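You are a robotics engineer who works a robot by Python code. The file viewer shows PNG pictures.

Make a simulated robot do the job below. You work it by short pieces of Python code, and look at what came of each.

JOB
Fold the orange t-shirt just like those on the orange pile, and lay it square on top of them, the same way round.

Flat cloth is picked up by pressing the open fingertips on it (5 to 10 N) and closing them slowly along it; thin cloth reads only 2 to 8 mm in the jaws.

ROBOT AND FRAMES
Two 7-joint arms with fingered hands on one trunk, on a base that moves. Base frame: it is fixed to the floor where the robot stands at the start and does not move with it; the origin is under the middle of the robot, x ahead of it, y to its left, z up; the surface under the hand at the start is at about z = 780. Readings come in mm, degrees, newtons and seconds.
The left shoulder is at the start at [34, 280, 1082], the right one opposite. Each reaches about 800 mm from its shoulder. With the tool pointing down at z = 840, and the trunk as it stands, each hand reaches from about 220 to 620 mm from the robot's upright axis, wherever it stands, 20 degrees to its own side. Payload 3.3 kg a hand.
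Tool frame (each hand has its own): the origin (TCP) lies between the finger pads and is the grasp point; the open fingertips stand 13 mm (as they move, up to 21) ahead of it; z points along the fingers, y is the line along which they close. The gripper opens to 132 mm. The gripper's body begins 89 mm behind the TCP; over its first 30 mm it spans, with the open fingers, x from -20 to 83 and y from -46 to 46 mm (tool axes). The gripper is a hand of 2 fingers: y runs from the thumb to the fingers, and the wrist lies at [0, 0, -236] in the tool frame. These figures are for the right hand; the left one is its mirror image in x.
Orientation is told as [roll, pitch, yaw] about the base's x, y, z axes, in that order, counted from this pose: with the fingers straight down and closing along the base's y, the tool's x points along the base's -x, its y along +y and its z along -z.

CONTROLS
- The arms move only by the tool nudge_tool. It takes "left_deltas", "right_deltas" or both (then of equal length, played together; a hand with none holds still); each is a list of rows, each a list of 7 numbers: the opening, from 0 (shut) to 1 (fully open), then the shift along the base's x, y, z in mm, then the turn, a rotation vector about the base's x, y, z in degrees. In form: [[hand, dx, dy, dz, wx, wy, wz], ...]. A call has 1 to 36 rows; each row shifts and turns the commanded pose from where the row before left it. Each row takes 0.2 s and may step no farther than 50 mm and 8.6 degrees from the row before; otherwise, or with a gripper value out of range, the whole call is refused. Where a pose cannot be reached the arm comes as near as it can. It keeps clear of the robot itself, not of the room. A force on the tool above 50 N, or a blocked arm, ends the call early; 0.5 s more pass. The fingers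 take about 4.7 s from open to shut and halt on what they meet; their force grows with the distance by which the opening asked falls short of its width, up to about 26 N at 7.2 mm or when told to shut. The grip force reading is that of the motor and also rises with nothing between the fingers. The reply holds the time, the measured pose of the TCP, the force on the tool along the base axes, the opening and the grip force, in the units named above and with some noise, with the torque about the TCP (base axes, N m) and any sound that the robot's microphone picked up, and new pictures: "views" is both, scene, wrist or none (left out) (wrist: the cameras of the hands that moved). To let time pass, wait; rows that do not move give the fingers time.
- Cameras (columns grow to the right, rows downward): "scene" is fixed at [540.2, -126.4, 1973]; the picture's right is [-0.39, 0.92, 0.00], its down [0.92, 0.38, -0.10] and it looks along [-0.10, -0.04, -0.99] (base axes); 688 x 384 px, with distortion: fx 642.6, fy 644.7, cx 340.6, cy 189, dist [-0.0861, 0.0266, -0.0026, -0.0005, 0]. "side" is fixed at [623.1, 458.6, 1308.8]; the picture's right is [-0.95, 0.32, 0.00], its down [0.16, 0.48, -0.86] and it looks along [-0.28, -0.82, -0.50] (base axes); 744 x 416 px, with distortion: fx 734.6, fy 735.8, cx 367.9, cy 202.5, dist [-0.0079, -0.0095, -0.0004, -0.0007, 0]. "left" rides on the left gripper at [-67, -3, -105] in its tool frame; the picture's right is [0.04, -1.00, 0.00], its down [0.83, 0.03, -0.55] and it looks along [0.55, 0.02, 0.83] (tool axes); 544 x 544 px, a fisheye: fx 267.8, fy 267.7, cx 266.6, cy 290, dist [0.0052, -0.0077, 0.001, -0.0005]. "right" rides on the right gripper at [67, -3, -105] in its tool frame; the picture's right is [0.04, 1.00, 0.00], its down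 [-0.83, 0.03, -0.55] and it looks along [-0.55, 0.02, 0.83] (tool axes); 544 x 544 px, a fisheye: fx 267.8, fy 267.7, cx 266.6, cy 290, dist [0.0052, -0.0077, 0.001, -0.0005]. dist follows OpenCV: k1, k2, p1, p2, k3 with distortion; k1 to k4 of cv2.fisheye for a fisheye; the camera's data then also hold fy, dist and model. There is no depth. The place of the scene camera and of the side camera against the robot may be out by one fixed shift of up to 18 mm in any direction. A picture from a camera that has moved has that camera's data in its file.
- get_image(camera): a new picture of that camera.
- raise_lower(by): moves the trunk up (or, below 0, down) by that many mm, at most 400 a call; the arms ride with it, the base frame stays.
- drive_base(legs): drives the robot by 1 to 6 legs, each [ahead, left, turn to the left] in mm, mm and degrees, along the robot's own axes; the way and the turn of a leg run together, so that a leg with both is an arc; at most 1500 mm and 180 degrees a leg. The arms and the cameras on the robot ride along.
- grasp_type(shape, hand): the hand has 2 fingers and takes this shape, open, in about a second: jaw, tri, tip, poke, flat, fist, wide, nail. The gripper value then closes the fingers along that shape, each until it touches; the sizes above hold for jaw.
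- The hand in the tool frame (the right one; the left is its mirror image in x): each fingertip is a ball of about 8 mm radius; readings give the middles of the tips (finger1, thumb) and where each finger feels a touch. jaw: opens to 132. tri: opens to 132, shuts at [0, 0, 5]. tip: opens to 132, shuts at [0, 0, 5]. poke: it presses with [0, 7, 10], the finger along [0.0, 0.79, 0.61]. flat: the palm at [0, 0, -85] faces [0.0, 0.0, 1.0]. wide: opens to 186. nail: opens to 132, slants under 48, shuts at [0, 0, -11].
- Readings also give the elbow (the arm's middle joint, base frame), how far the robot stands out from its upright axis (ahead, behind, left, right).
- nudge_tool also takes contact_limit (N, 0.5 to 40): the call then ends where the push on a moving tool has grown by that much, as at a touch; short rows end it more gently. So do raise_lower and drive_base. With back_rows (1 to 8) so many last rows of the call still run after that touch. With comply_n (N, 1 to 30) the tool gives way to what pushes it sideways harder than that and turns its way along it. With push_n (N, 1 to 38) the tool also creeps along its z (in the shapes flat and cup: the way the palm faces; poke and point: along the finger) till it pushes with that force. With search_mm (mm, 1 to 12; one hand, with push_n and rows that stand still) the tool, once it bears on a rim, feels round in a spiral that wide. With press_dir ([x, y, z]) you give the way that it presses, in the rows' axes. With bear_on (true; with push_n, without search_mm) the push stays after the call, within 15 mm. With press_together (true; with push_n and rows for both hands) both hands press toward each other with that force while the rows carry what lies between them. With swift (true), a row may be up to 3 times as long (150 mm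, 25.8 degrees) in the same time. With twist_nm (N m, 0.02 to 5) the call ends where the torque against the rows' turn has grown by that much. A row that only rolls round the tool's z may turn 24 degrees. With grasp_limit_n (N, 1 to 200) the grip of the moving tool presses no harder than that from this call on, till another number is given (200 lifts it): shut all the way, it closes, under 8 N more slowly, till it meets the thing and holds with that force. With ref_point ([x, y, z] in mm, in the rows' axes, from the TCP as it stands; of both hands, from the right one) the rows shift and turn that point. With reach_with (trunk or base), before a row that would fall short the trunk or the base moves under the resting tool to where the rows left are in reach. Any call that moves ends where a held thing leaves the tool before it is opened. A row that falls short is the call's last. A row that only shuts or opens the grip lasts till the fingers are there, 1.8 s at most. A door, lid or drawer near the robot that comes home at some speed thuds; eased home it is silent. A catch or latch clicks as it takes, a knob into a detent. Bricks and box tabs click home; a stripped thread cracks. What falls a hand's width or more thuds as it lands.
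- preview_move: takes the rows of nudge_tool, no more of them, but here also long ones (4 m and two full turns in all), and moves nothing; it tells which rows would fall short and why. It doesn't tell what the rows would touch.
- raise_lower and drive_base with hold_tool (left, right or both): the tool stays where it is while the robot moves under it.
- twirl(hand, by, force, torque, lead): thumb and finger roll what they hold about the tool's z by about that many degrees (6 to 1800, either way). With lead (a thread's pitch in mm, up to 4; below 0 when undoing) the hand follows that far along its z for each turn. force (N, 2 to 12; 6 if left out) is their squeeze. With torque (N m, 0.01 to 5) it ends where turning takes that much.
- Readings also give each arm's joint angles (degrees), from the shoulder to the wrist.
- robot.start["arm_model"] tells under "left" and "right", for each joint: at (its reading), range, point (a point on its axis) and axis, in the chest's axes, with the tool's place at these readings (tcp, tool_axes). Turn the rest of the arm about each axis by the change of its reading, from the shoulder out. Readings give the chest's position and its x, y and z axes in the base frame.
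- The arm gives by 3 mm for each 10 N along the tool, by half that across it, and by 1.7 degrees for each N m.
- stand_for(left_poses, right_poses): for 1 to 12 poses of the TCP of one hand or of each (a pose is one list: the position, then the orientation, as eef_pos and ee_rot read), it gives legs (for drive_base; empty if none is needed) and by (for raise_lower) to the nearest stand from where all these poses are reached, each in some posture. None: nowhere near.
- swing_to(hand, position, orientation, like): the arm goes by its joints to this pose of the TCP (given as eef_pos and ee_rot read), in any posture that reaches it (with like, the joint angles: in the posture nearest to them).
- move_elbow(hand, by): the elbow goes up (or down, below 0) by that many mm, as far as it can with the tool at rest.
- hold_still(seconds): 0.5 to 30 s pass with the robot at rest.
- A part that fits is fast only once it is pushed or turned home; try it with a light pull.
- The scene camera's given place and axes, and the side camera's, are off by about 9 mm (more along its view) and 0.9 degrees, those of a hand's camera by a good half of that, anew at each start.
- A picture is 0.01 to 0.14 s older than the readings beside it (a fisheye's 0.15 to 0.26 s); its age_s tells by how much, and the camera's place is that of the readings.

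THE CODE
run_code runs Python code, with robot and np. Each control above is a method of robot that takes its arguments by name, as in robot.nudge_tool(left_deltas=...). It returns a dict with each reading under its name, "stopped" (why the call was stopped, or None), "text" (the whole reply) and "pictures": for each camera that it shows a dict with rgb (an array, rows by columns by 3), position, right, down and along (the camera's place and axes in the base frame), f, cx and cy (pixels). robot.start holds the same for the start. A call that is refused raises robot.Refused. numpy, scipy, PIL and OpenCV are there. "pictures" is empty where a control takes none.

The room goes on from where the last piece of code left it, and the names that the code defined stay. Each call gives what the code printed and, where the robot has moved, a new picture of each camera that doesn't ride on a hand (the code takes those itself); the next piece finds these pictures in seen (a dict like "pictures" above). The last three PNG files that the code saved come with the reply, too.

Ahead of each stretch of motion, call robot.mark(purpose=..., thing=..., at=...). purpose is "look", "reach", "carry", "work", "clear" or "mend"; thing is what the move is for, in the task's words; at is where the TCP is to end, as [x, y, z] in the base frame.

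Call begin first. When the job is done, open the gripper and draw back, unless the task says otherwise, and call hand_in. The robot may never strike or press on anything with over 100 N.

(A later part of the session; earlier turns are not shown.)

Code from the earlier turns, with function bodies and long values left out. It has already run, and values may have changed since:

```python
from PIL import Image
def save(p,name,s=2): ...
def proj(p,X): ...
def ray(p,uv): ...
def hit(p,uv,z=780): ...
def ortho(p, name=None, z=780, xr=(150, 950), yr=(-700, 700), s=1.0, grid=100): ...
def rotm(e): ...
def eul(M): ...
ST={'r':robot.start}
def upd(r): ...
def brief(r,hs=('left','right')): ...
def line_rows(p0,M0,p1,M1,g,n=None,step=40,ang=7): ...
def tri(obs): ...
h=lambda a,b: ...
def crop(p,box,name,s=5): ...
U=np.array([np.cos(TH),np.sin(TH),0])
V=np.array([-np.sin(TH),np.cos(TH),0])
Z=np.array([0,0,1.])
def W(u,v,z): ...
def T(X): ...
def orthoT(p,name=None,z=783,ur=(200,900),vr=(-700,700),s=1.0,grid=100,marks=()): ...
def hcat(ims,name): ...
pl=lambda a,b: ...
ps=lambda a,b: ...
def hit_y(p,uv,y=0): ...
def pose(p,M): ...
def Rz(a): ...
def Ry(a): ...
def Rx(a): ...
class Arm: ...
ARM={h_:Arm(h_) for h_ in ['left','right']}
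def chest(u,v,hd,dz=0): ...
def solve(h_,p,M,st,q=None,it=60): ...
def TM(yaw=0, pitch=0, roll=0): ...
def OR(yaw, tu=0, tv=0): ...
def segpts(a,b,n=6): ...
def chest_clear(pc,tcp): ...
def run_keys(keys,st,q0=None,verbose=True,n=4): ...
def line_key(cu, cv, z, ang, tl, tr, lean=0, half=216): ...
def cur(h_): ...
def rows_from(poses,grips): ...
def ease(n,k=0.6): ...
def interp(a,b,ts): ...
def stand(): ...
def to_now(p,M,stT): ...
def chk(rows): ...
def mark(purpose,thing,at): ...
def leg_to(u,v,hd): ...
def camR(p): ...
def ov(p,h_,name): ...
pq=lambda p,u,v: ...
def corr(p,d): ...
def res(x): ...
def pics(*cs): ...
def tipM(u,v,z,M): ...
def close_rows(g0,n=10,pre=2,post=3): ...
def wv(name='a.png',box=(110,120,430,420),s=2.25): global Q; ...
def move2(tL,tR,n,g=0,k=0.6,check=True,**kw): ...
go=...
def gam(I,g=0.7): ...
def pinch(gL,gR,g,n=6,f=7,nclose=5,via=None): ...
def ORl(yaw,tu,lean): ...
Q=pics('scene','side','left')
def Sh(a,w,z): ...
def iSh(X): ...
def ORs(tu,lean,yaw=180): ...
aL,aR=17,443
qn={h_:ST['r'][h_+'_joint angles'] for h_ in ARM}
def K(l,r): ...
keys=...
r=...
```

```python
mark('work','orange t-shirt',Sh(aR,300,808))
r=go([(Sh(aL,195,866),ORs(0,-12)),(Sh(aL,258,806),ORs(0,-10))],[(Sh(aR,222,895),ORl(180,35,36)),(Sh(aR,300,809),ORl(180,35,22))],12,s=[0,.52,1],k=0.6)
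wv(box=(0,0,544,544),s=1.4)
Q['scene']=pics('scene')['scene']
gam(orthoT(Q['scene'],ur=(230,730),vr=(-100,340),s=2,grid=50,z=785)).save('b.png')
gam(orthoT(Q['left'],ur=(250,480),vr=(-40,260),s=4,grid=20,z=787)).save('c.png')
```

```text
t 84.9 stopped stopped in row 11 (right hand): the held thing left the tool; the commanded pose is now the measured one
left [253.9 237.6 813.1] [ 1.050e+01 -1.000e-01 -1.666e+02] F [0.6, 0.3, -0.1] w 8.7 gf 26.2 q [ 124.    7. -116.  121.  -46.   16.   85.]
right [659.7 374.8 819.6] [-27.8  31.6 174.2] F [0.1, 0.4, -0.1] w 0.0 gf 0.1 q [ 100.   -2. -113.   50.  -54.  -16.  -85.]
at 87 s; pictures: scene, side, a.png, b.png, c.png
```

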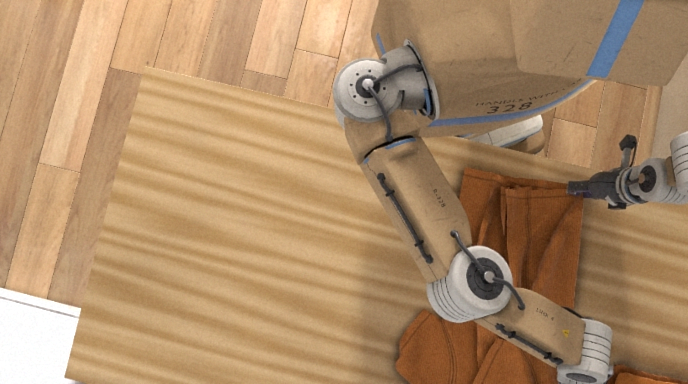

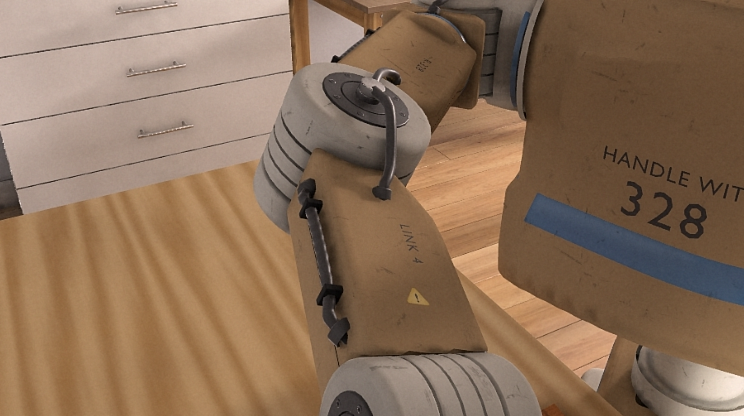

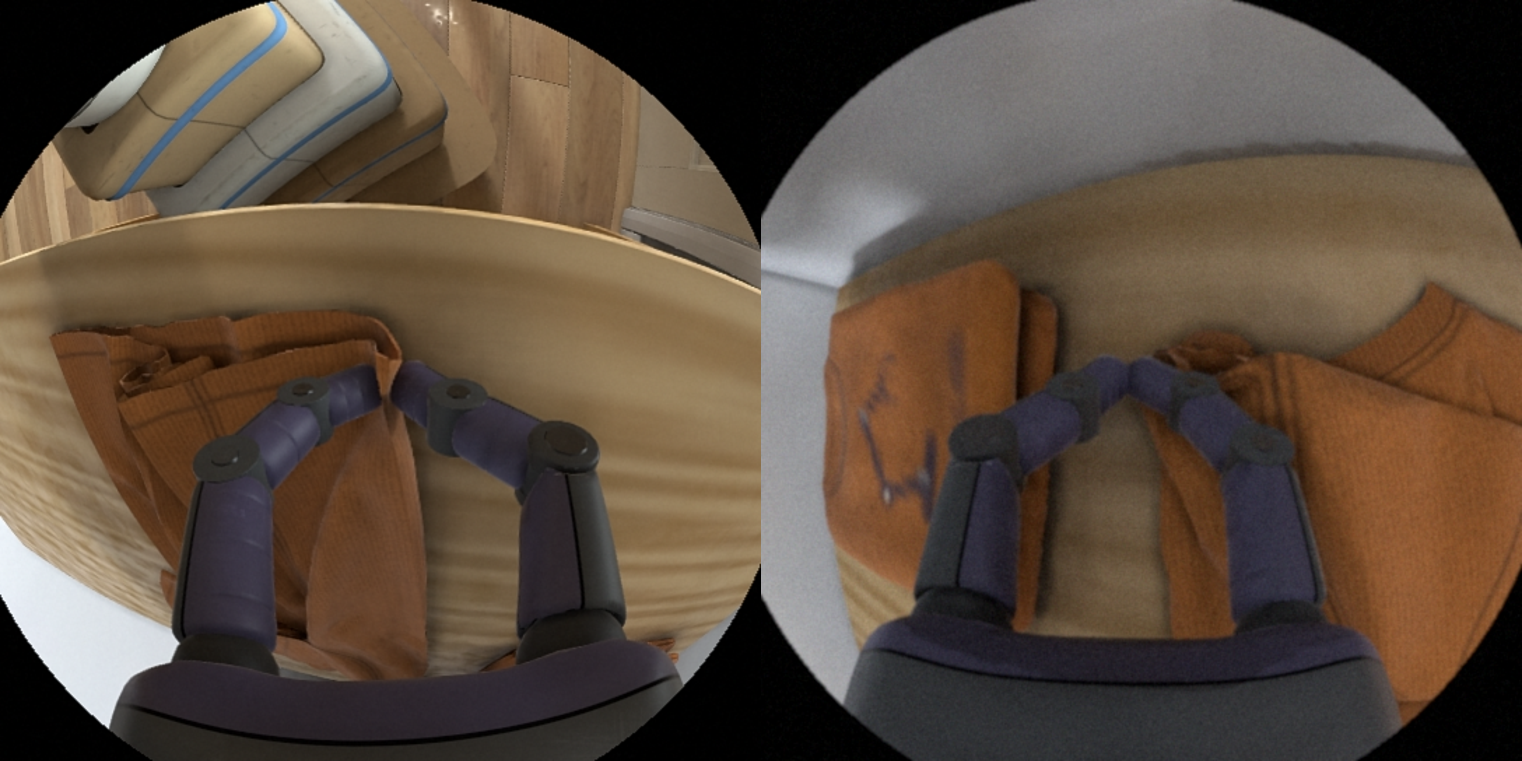

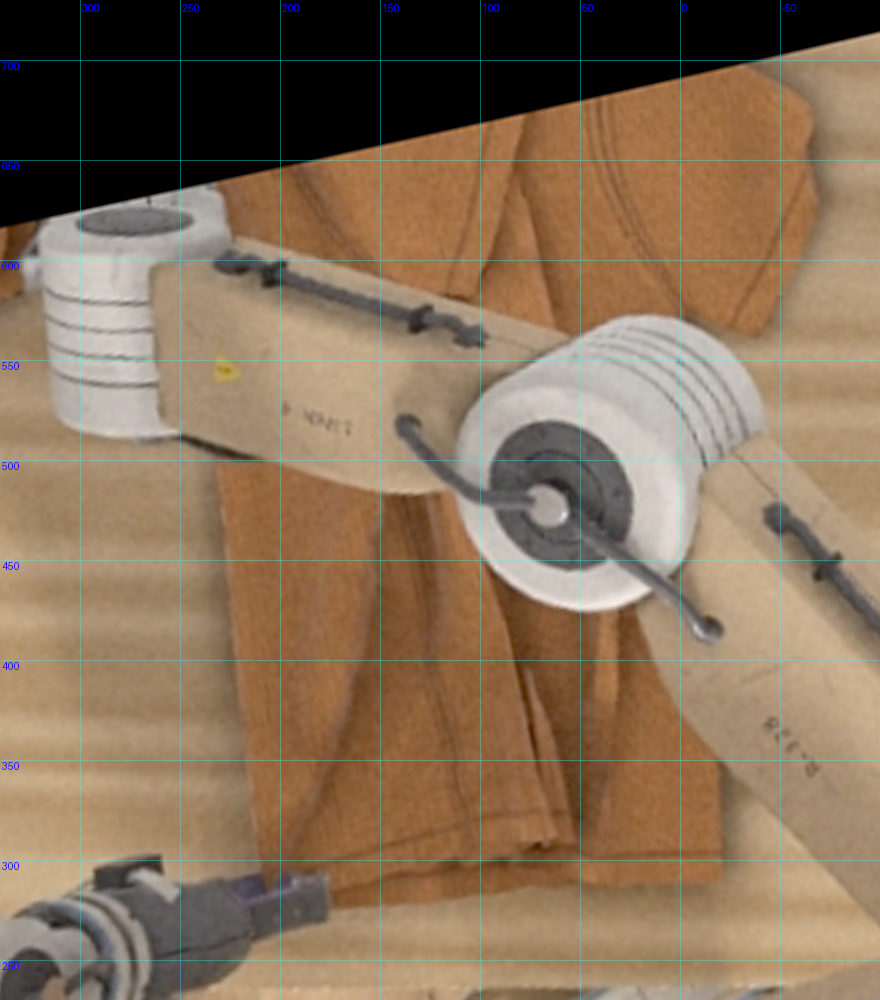

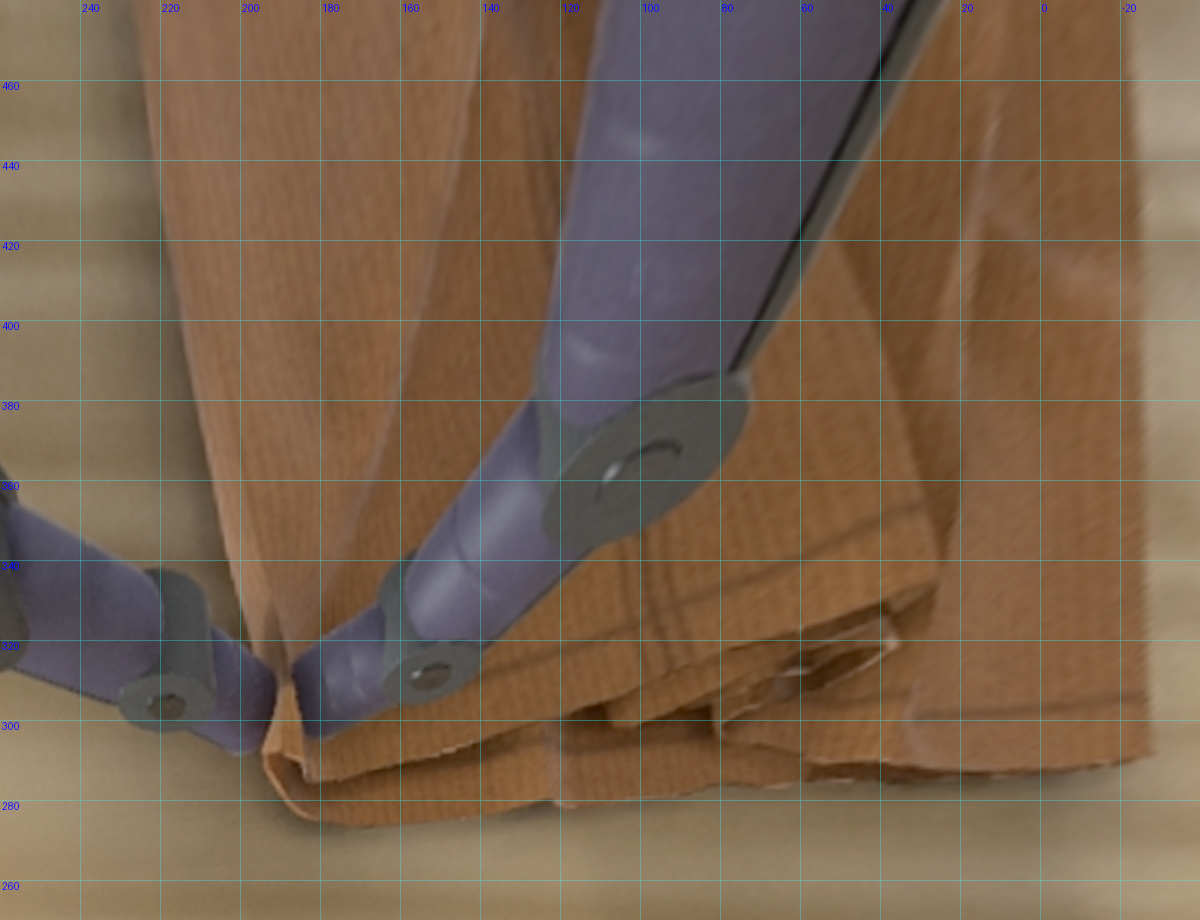

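```python
r=upd(robot.nudge_tool(left_deltas=[[0.22,0,0,0,0,0,0]],right_deltas=[[0.22,0,0,0,0,0,0]]))
mark('mend','orange t-shirt',W(325,105,800))
r=go([(W(292,185,845),ORs(0,-10)),(W(318,112,862),OR(190,0,-5))],[(W(708,240,860),ORl(180,35,20)),(W(690,130,895),ORl(180,25,3))],8,g=0.22,s=[0,.35,1])
wv(box=(0,0,544,544),s=1.4)
gam(orthoT(Q['left'],ur=(260,460),vr=(-40,240),s=5,grid=20,z=792)).save('c.png')
gam(orthoT(Q['right'],ur=(480,820),vr=(-110,340),s=3,grid=50,z=788)).save('b.png')
```

```text
t 93.2 stopped None
left [295.1 164.5 861.9] [   4.9   -1.  -160.4] F [0.1, 0.1, -0.1] w 28.4 gf 0.0 q [ 131.  -10. -105.  108.  -52.   28.  100.]
right [659.1 242.6 895. ] [  -3.3   24.8 -171.7] F [-0.1, 0.4, -0.3] w 27.5 gf 0.0 q [ 120.    6. -120.   67.  -74.    9.  -87.]
at 93 s; pictures: scene, side, a.png, c.png, b.png
```

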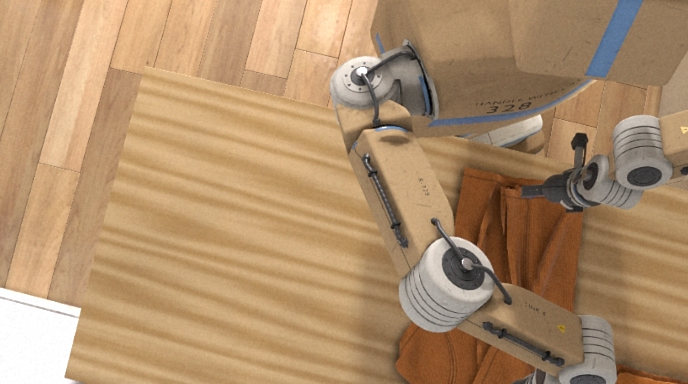

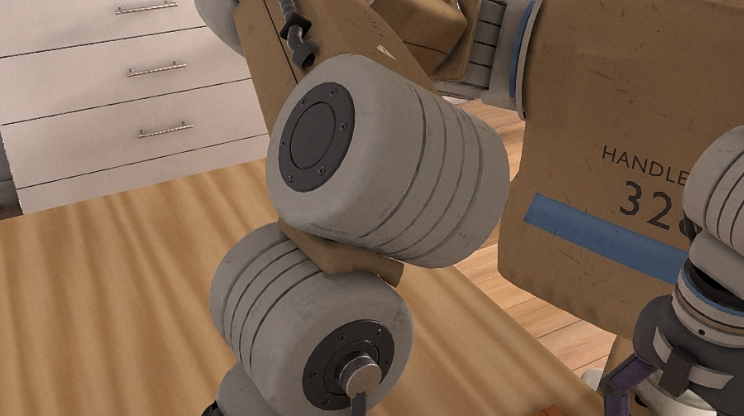

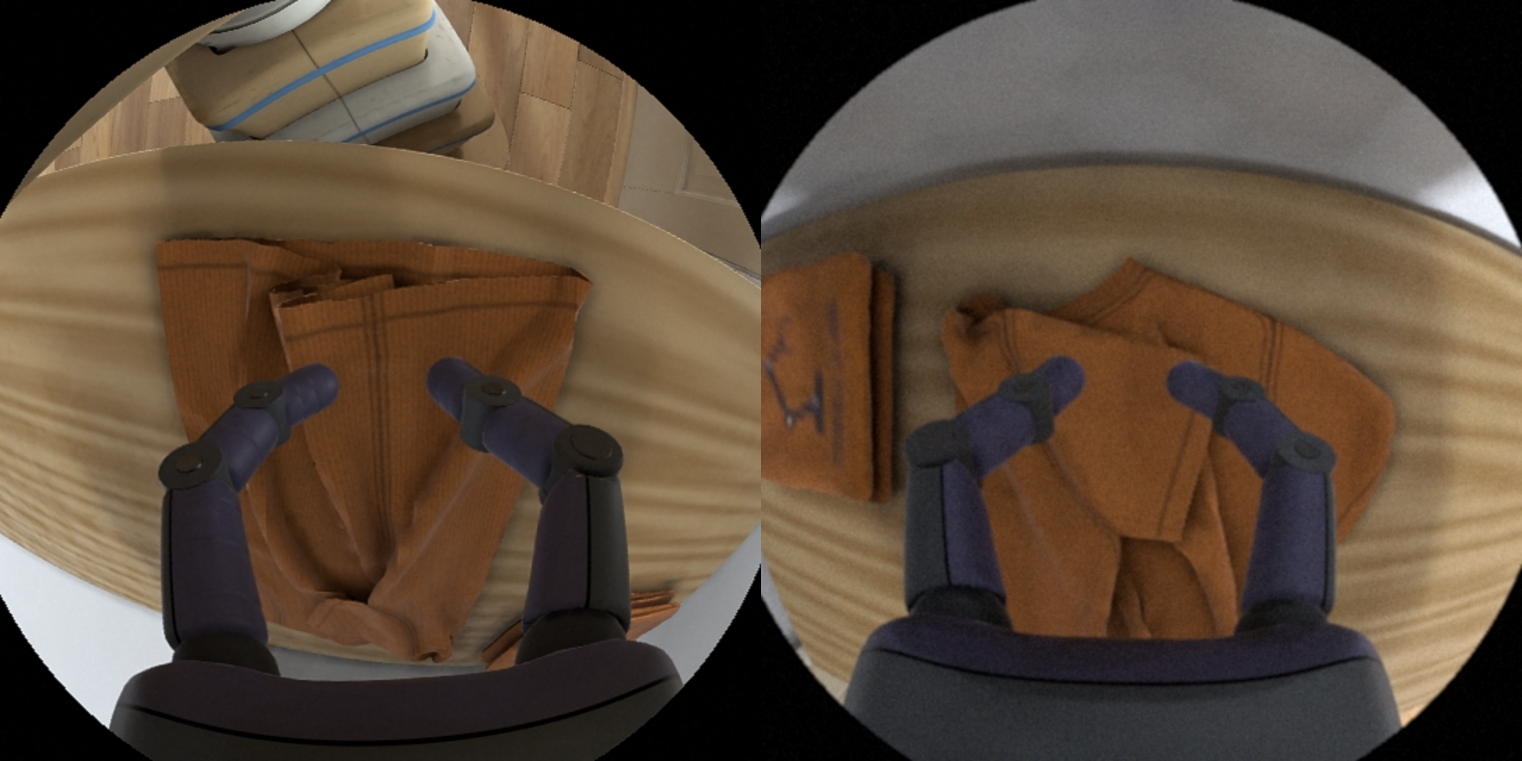

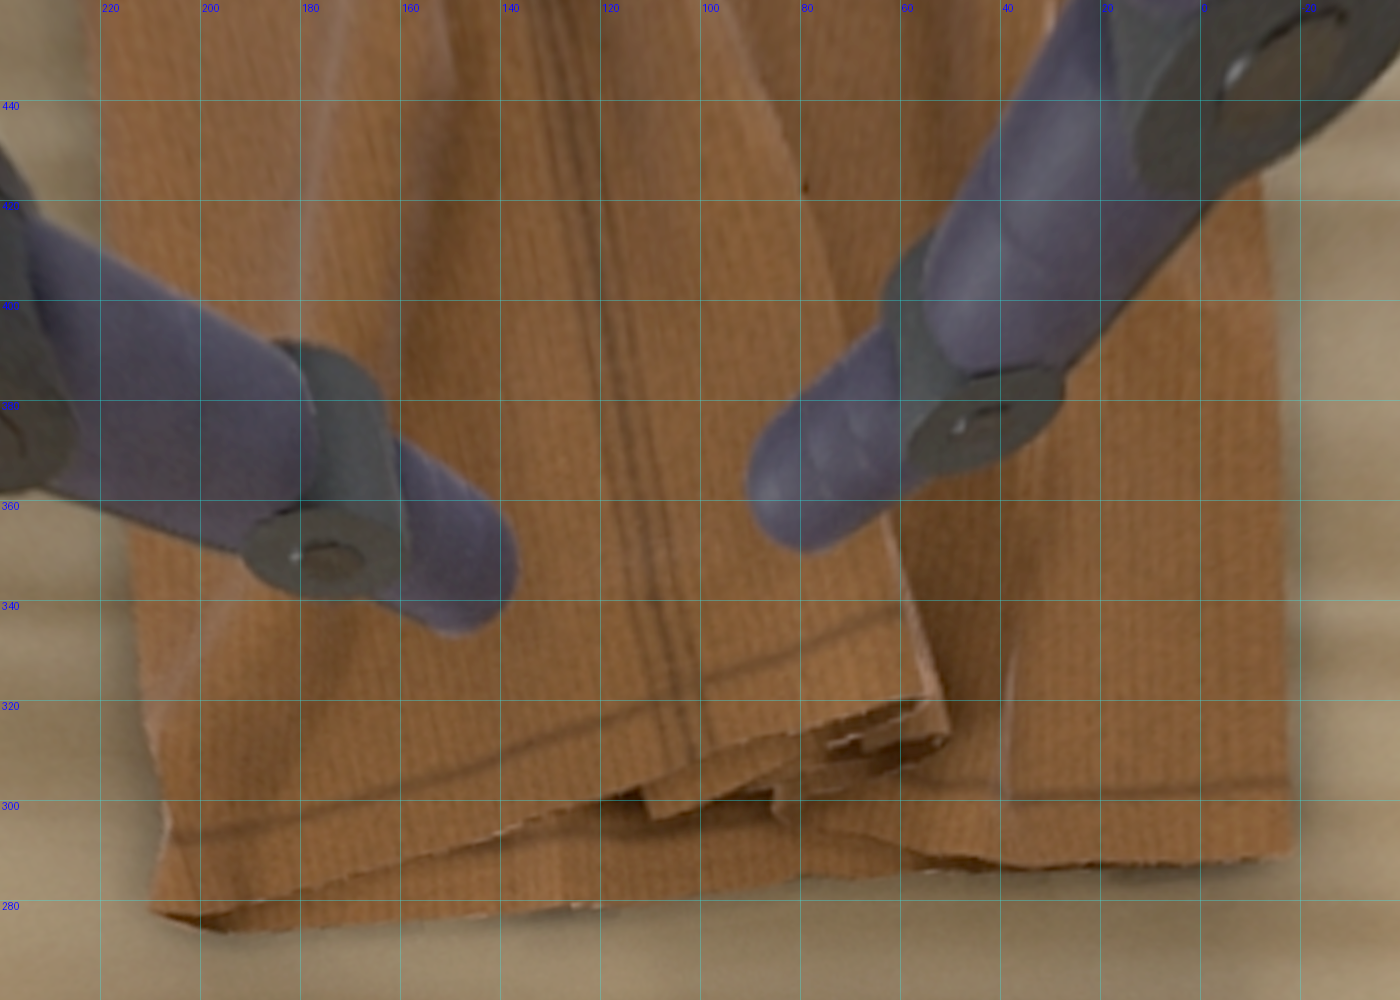

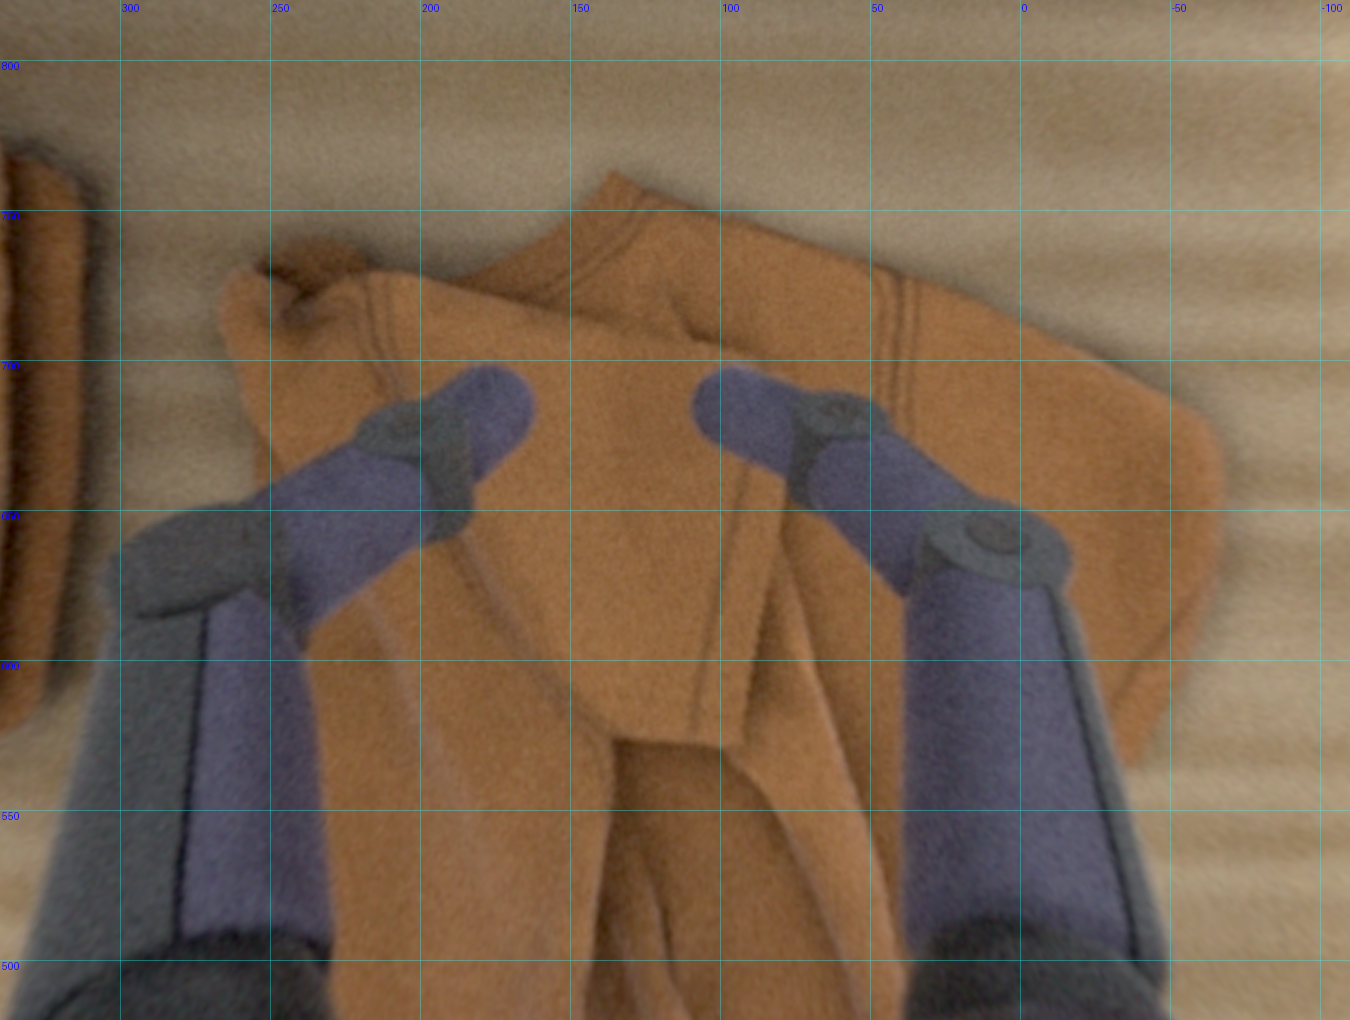

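```python
WC=224
qn={h_:ST['r'][h_+'_joint angles'] for h_ in ARM}
gL=tipM(327,116,800,OR(192)); gR=tipM(678,101,799,OR(176,25))
keys=[K(gL,gR),K((Sh(24,290,900),ORs(0,5)),(Sh(378,290,945),ORs(28,25))),K((Sh(24,388,812),ORs(0,10)),(Sh(376,415,905),ORs(32,52)))]
run_keys(keys,stand(),qn)
r=go([gL],[gR],7,g=0.165,k=0.8)
cr=close_rows(0.165,4,pre=6,post=3)
r=upd(robot.nudge_tool(left_deltas=cr,right_deltas=cr,push_n=4,press_dir=[0,0,-1])); brief(r)
pL,pR=cur('left'),cur('right')
r=go([(pL[0]+32*Z+10*V,pL[1])],[(pR[0]+32*Z+10*V,pR[1])],4,k=0.4)
wv(box=(90,110,450,410),s=2.1)
```

```text
0 l [ 119.  -17. -106.  102.  -62.   19.   99.] err 0 0 mg 6 chest 7 elb [ 237.  285. 1188.]
   0 r [ 113.    7. -127.   77.  -66.    1.  -73.] err 0 0 mg 18 chest 62 elb [ 521.  -82. 1160.]
      arms apart 244.0
   1 l [ 140.    2. -111.  117.  -57.   33.   85.] err 0 0 mg 25 chest 30 elb [ 153.  342. 1285.]
   1 r [ 123.    2. -117.   70.  -57.    4.  -71.] err 0 0 mg 25 chest 43 elb [ 489.  -69. 1212.]
      arms apart 252.0
   2 l [ 127.    8. -124.  118.  -60.   14.   73.] err 0 0 mg 23 chest 56 elb [ 171.  395. 1225.]
   2 r [ 103.   -3. -111.   61.  -32.  -22.  -72.] err 0 0 mg 20 chest 47 elb [ 497.  -34. 1116.]
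      arms apart 244.0
t 95.5 stopped None
left [303.  168.7 805. ] [ 1.000e-01  3.000e-01 -1.587e+02] F [-0.1, 0.1, 0.1] w 20.7 gf 0.1 q [110. -16. -97. 100. -76.  13.  94.]
right [649.2 212.4 803.3] [  -2.    24.8 -175. ] F [-0.1, 0.1, -0.3] w 21.4 gf 0.0 q [ 110.   10. -121.   77.  -71.   -3.  -75.]
t 99.8 stopped None
left [302.8 168.2 793.7] [ 1.000e-01  3.000e-01 -1.587e+02] F [-0.3, 0.5, 3.6] w 4.2 gf 26.0 q [108. -16. -99. 100. -75.  11.  94.]
right [649.3 212.6 795.5] [  -2.1   24.9 -175. ] F [-0.8, 0.0, 3.7] w 7.5 gf 25.8 q [ 109.    9. -121.   76.  -70.   -4.  -75.]
t 100.8 stopped stopped in row 4 (left hand): the held thing left the tool; the commanded pose is now the measured one
left [300.9 177.  819.3] [   0.     0.3 -158.7] F [0.2, 0.1, -0.2] w 0.0 gf 7.7 q [ 116.  -14. -100.  103.  -70.   17.   96.]
right [647.9 220.5 821.5] [  -2.    24.9 -175. ] F [-0.1, 0.1, -0.2] w 7.3 gf 26.3 q [ 112.    8. -120.   75.  -72.   -0.  -76.]
at 102 s; pictures: scene, side, a.png
```

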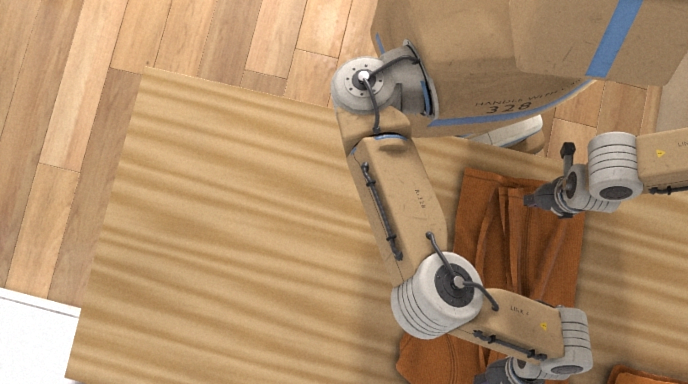

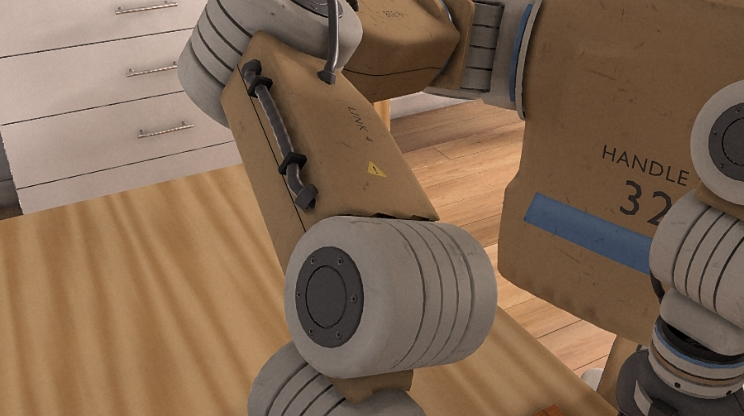

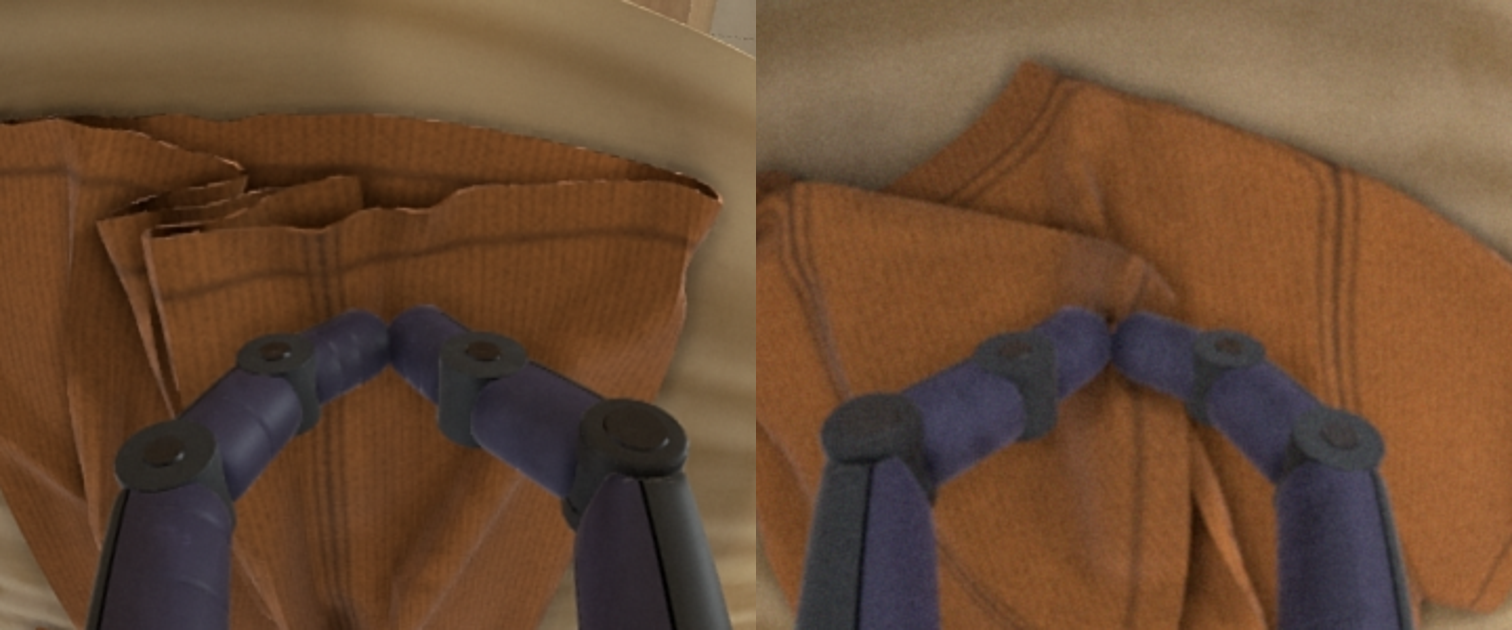

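```python
for uv in [(90+320/2.1,110+235/2.1),(90+325/2.1,110+290/2.1),(90+358/2.1,110+180/2.1)]: print(T(hit(Q['left'],uv,793)).round())
gL=tipM(328,116,799,OR(192))
r=go([(W(326,120,818),OR(192)),gL],None,6,g=(0.22,0),s=[0,.5,1],k=0.3)
cr=close_rows(0.22,5,pre=6,post=3)
r=upd(robot.nudge_tool(left_deltas=cr,push_n=7,press_dir=[0,0,-1])); brief(r,['left'])
wv('b.png',box=(90,110,450,410),s=2.1)
pL=cur('left')
r=go([(pL[0]+34*Z+10*V,pL[1])],None,4,k=0.4)
wv(box=(90,110,450,410),s=2.1)
```

```text
[311. 106. 793.]
[326. 109. 793.]
[296. 113. 793.]
t 107.1 stopped None
left [304.3 169.4 804.5] [   0.     0.2 -158.4] F [0.6, 0.2, -0.2] w 30.4 gf 0.1 q [110. -16. -98. 100. -76.  13.  94.]
right [647.9 220.3 821.2] [  -2.    24.8 -175. ] F [-0.2, 0.6, -0.3] w 7.3 gf 26.3 q [ 112.    8. -120.   75.  -72.   -0.  -76.]
t 111.2 stopped None
left [304.5 168.7 793.7] [   0.     0.2 -158.5] F [-0.3, 0.2, 6.6] w 11.1 gf 25.9 q [109. -16. -99.  99. -75.  12.  94.]
t 114.0 stopped None
left [302.4 178.9 825.1] [   0.     0.2 -158.5] F [0.2, 0.0, -0.2] w 10.9 gf 26.1 q [ 118.  -14. -100.  102.  -69.   19.   96.]
right [648.  220.3 821.1] [  -2.    24.8 -175. ] F [-0.3, -0.1, -0.5] w 7.1 gf 25.8 q [ 112.    8. -120.   75.  -72.   -0.  -76.]
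at 115 s; pictures: scene, side, b.png, a.png
```

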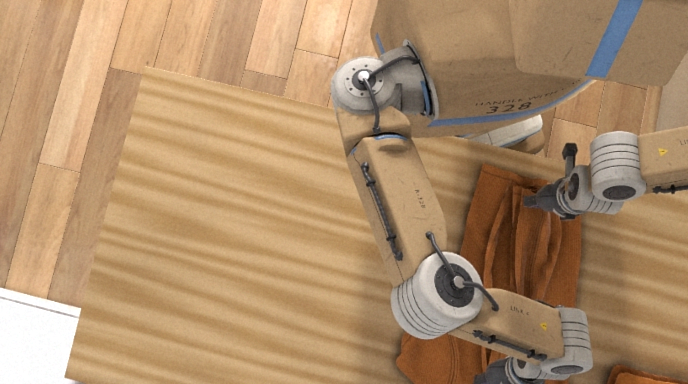

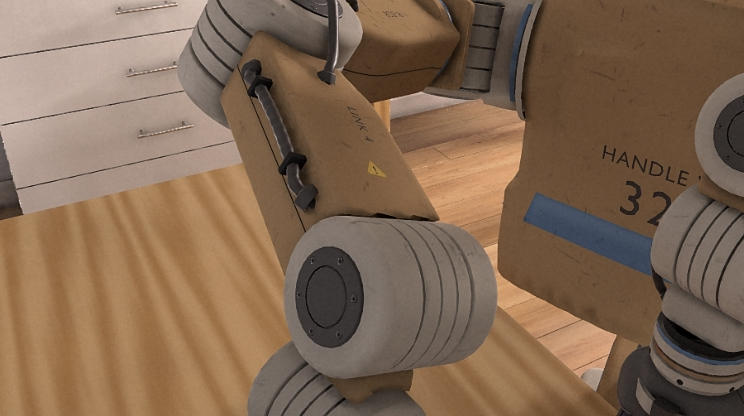

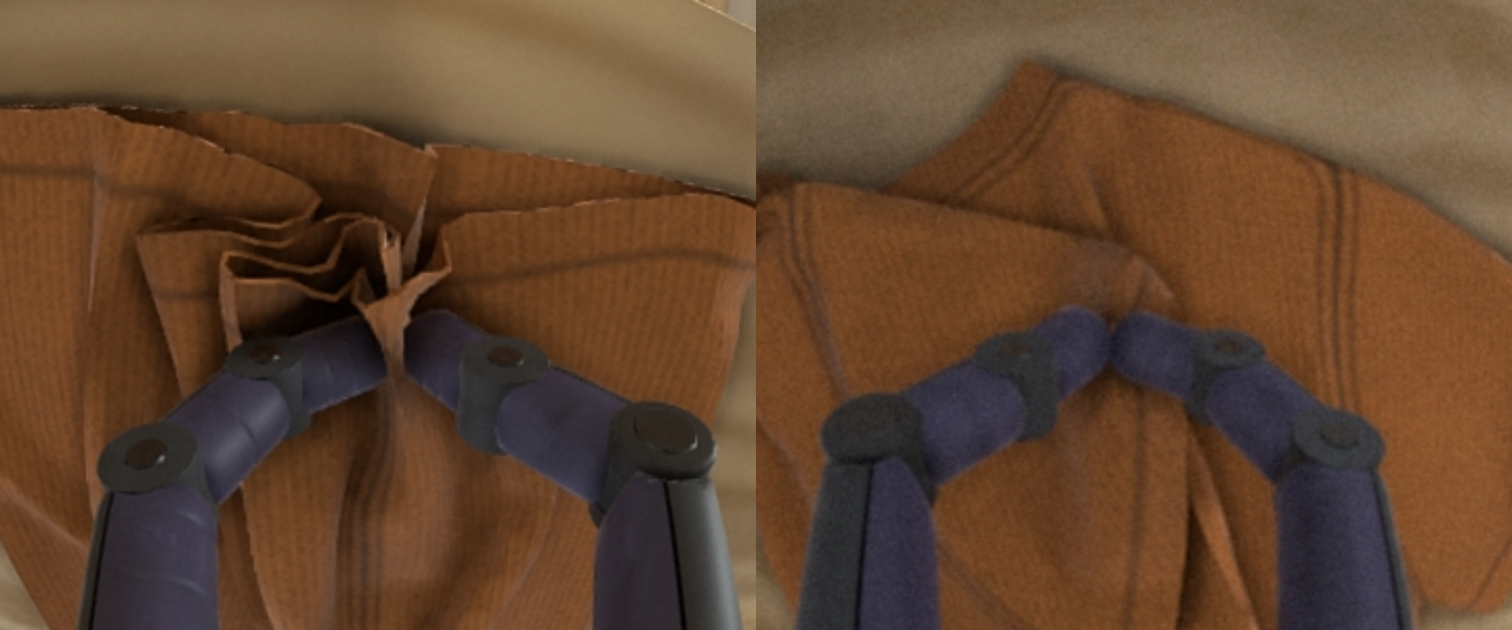

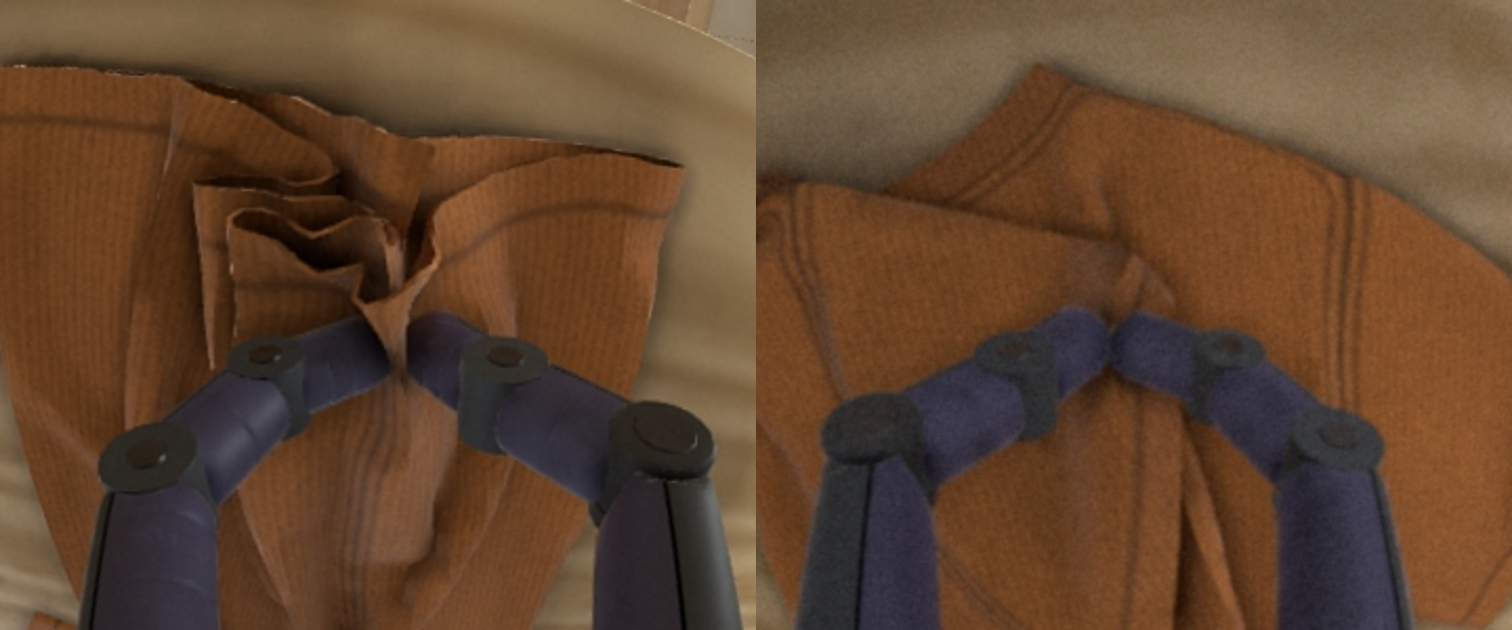

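```python
r=go([(W(328,116,795),OR(192))],None,4,k=0.6)
r=upd(robot.nudge_tool(left_deltas=[[0.125,0,0,0,0,0,0],[0.125,0,0,4,0,0,0],[0.125,0,0,4,0,0,0]])); brief(r,['left'])
Q=pics('left'); gam(Image.fromarray(Q['left']['rgb']).crop((170,170,370,330)).resize((1200,960),Image.BICUBIC)).save('a.png')
```

```text
t 119.2 stopped None
left [303.8 169.1 795.3] [   0.     0.  -158.5] F [-0.2, 0.7, 1.8] w 10.9 gf 25.7 q [108. -16. -98.  99. -76.  12.  94.]
right [647.9 220.3 820.8] [  -2.    24.8 -175. ] F [0.0, 0.4, -0.5] w 7.3 gf 25.8 q [ 112.    8. -120.   75.  -72.   -0.  -76.]
t 121.1 stopped None
left [304.4 169.5 802.4] [   0.     0.  -158.4] F [0.0, 0.1, -0.1] w 15.5 gf 0.1 q [109. -16. -97.  99. -77.  12.  94.]
at 122 s; pictures: scene, side, a.png
```

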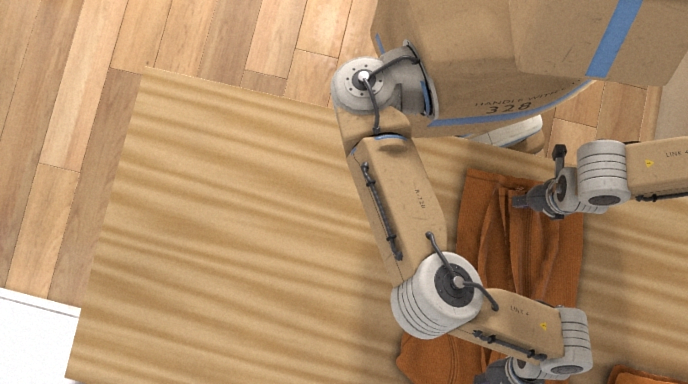

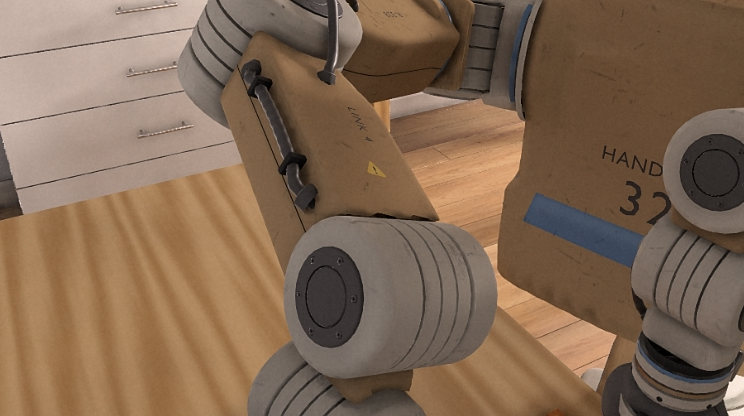

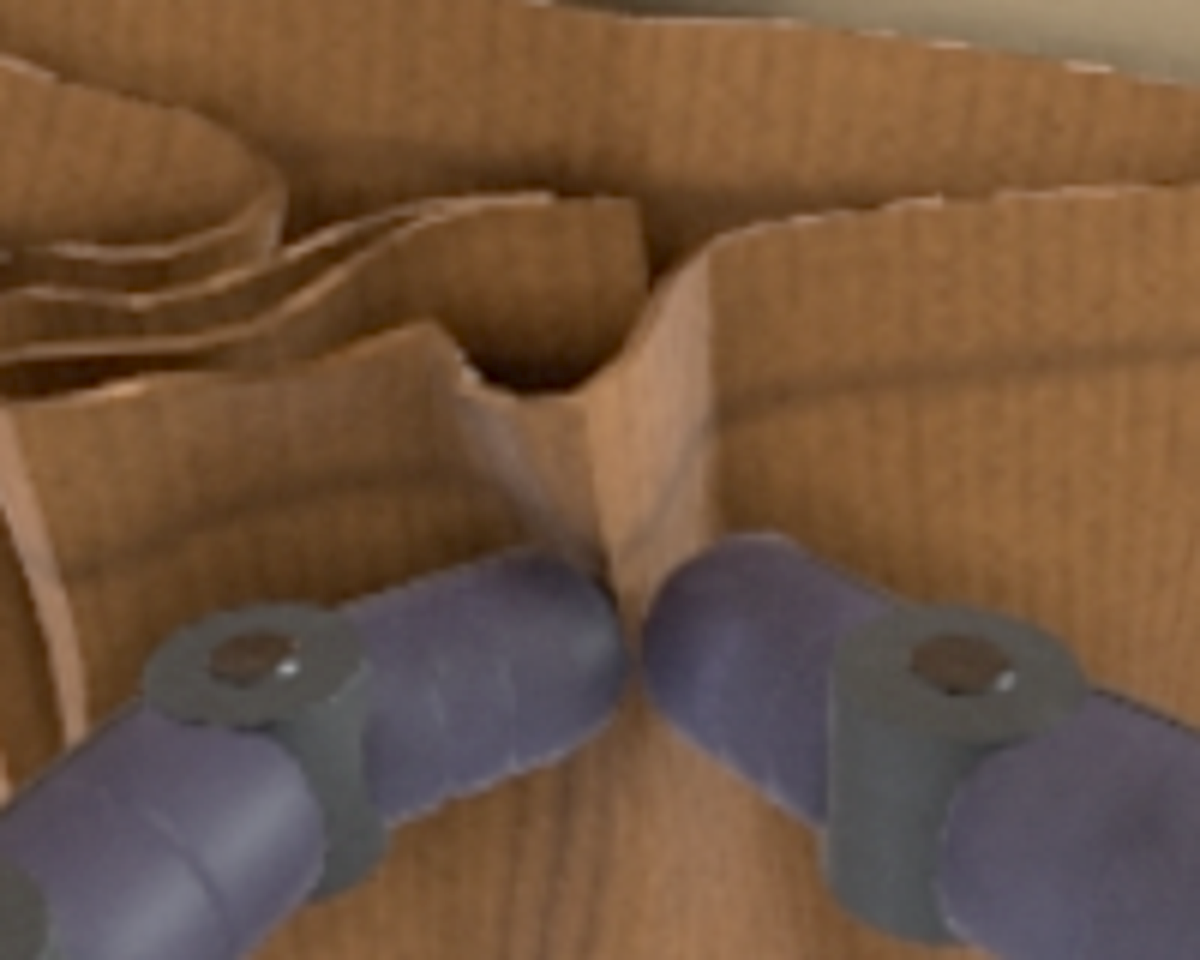

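```python
print(ST['r']['left_fingertips'],ST['r'].get('left_touch'))
r=upd(robot.hold_still(seconds=0.5)); brief(r,['left']); print(r['left_fingertips'])
Q=pics('left'); gam(Image.fromarray(Q['left']['rgb']).crop((170,170,370,330)).resize((1000,800),Image.BICUBIC)).save('a.png')
```

```text
[[0.8, 7.4, 1.3], [-0.1, -8.1, 1.6]] None
t 125.6 stopped None
left [304.4 169.5 802.4] [   0.     0.  -158.4] F [0.1, 0.2, -0.1] w 15.6 gf 0.1 q [109. -16. -97.  99. -77.  12.  94.]
[[-0.2, 16.6, 4.6], [-0.2, -16.5, 5.4]]
at 126 s; pictures: scene, side, a.png
```

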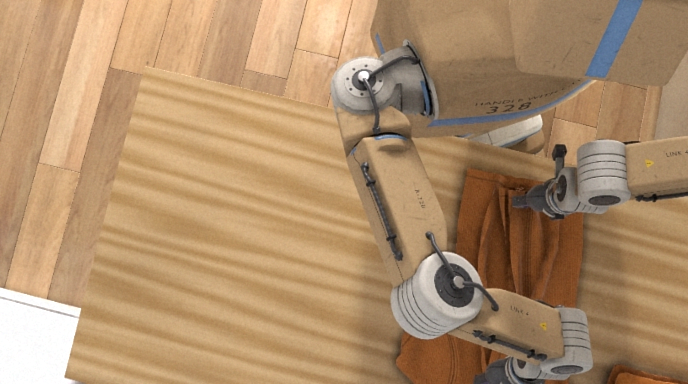

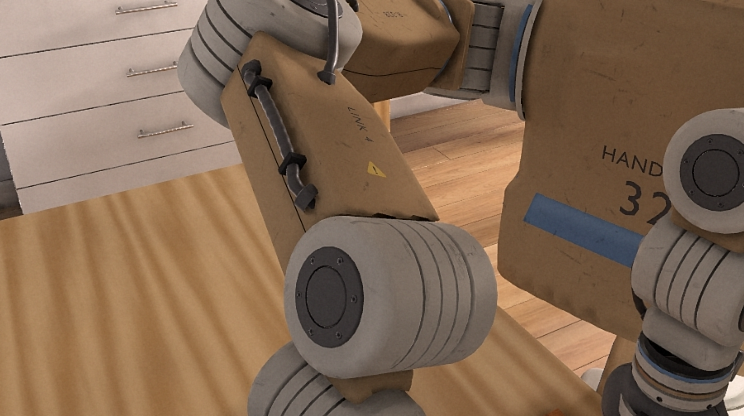

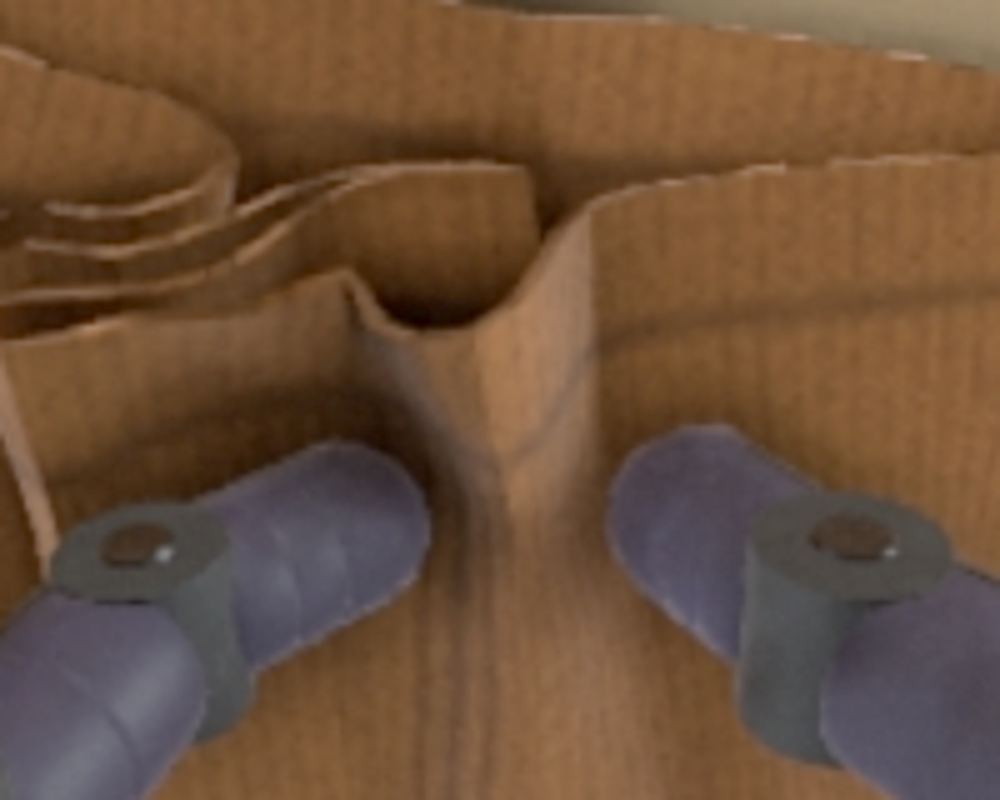

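```python
d=-4*U-1*V
rows=[[0.125,d[0],d[1],-3,0,0,0],[0.125,0,0,0,0,0,0],[0.08,0,0,0,0,0,0],[0.04,0,0,0,0,0,0]]+[[0,0,0,0,0,0,0]]*4
r=upd(robot.nudge_tool(left_deltas=[[float(x) for x in q] for q in rows])); brief(r,['left'])
pL=cur('left')
r=go([(pL[0]+34*Z+12*V,pL[1])],None,4,k=0.4)
wv(box=(90,110,450,410),s=2.1)
```

```text
t 131.7 stopped None
left [300.7 167.2 799.4] [   0.     0.  -158.4] F [0.2, 0.2, 0.1] w 10.2 gf 25.7 q [110. -16. -99. 100. -74.  13.  95.]
t 133.4 stopped None
left [298.3 178.9 834. ] [   0.     0.  -158.5] F [0.1, -0.1, -0.1] w 10.0 gf 25.9 q [ 120.  -13. -100.  104.  -69.   20.   97.]
right [647.9 220.4 821.2] [  -2.    24.8 -175. ] F [0.0, 0.2, -0.4] w 7.3 gf 25.3 q [ 112.    8. -120.   75.  -72.   -0.  -76.]
at 134 s; pictures: scene, side, a.png
```

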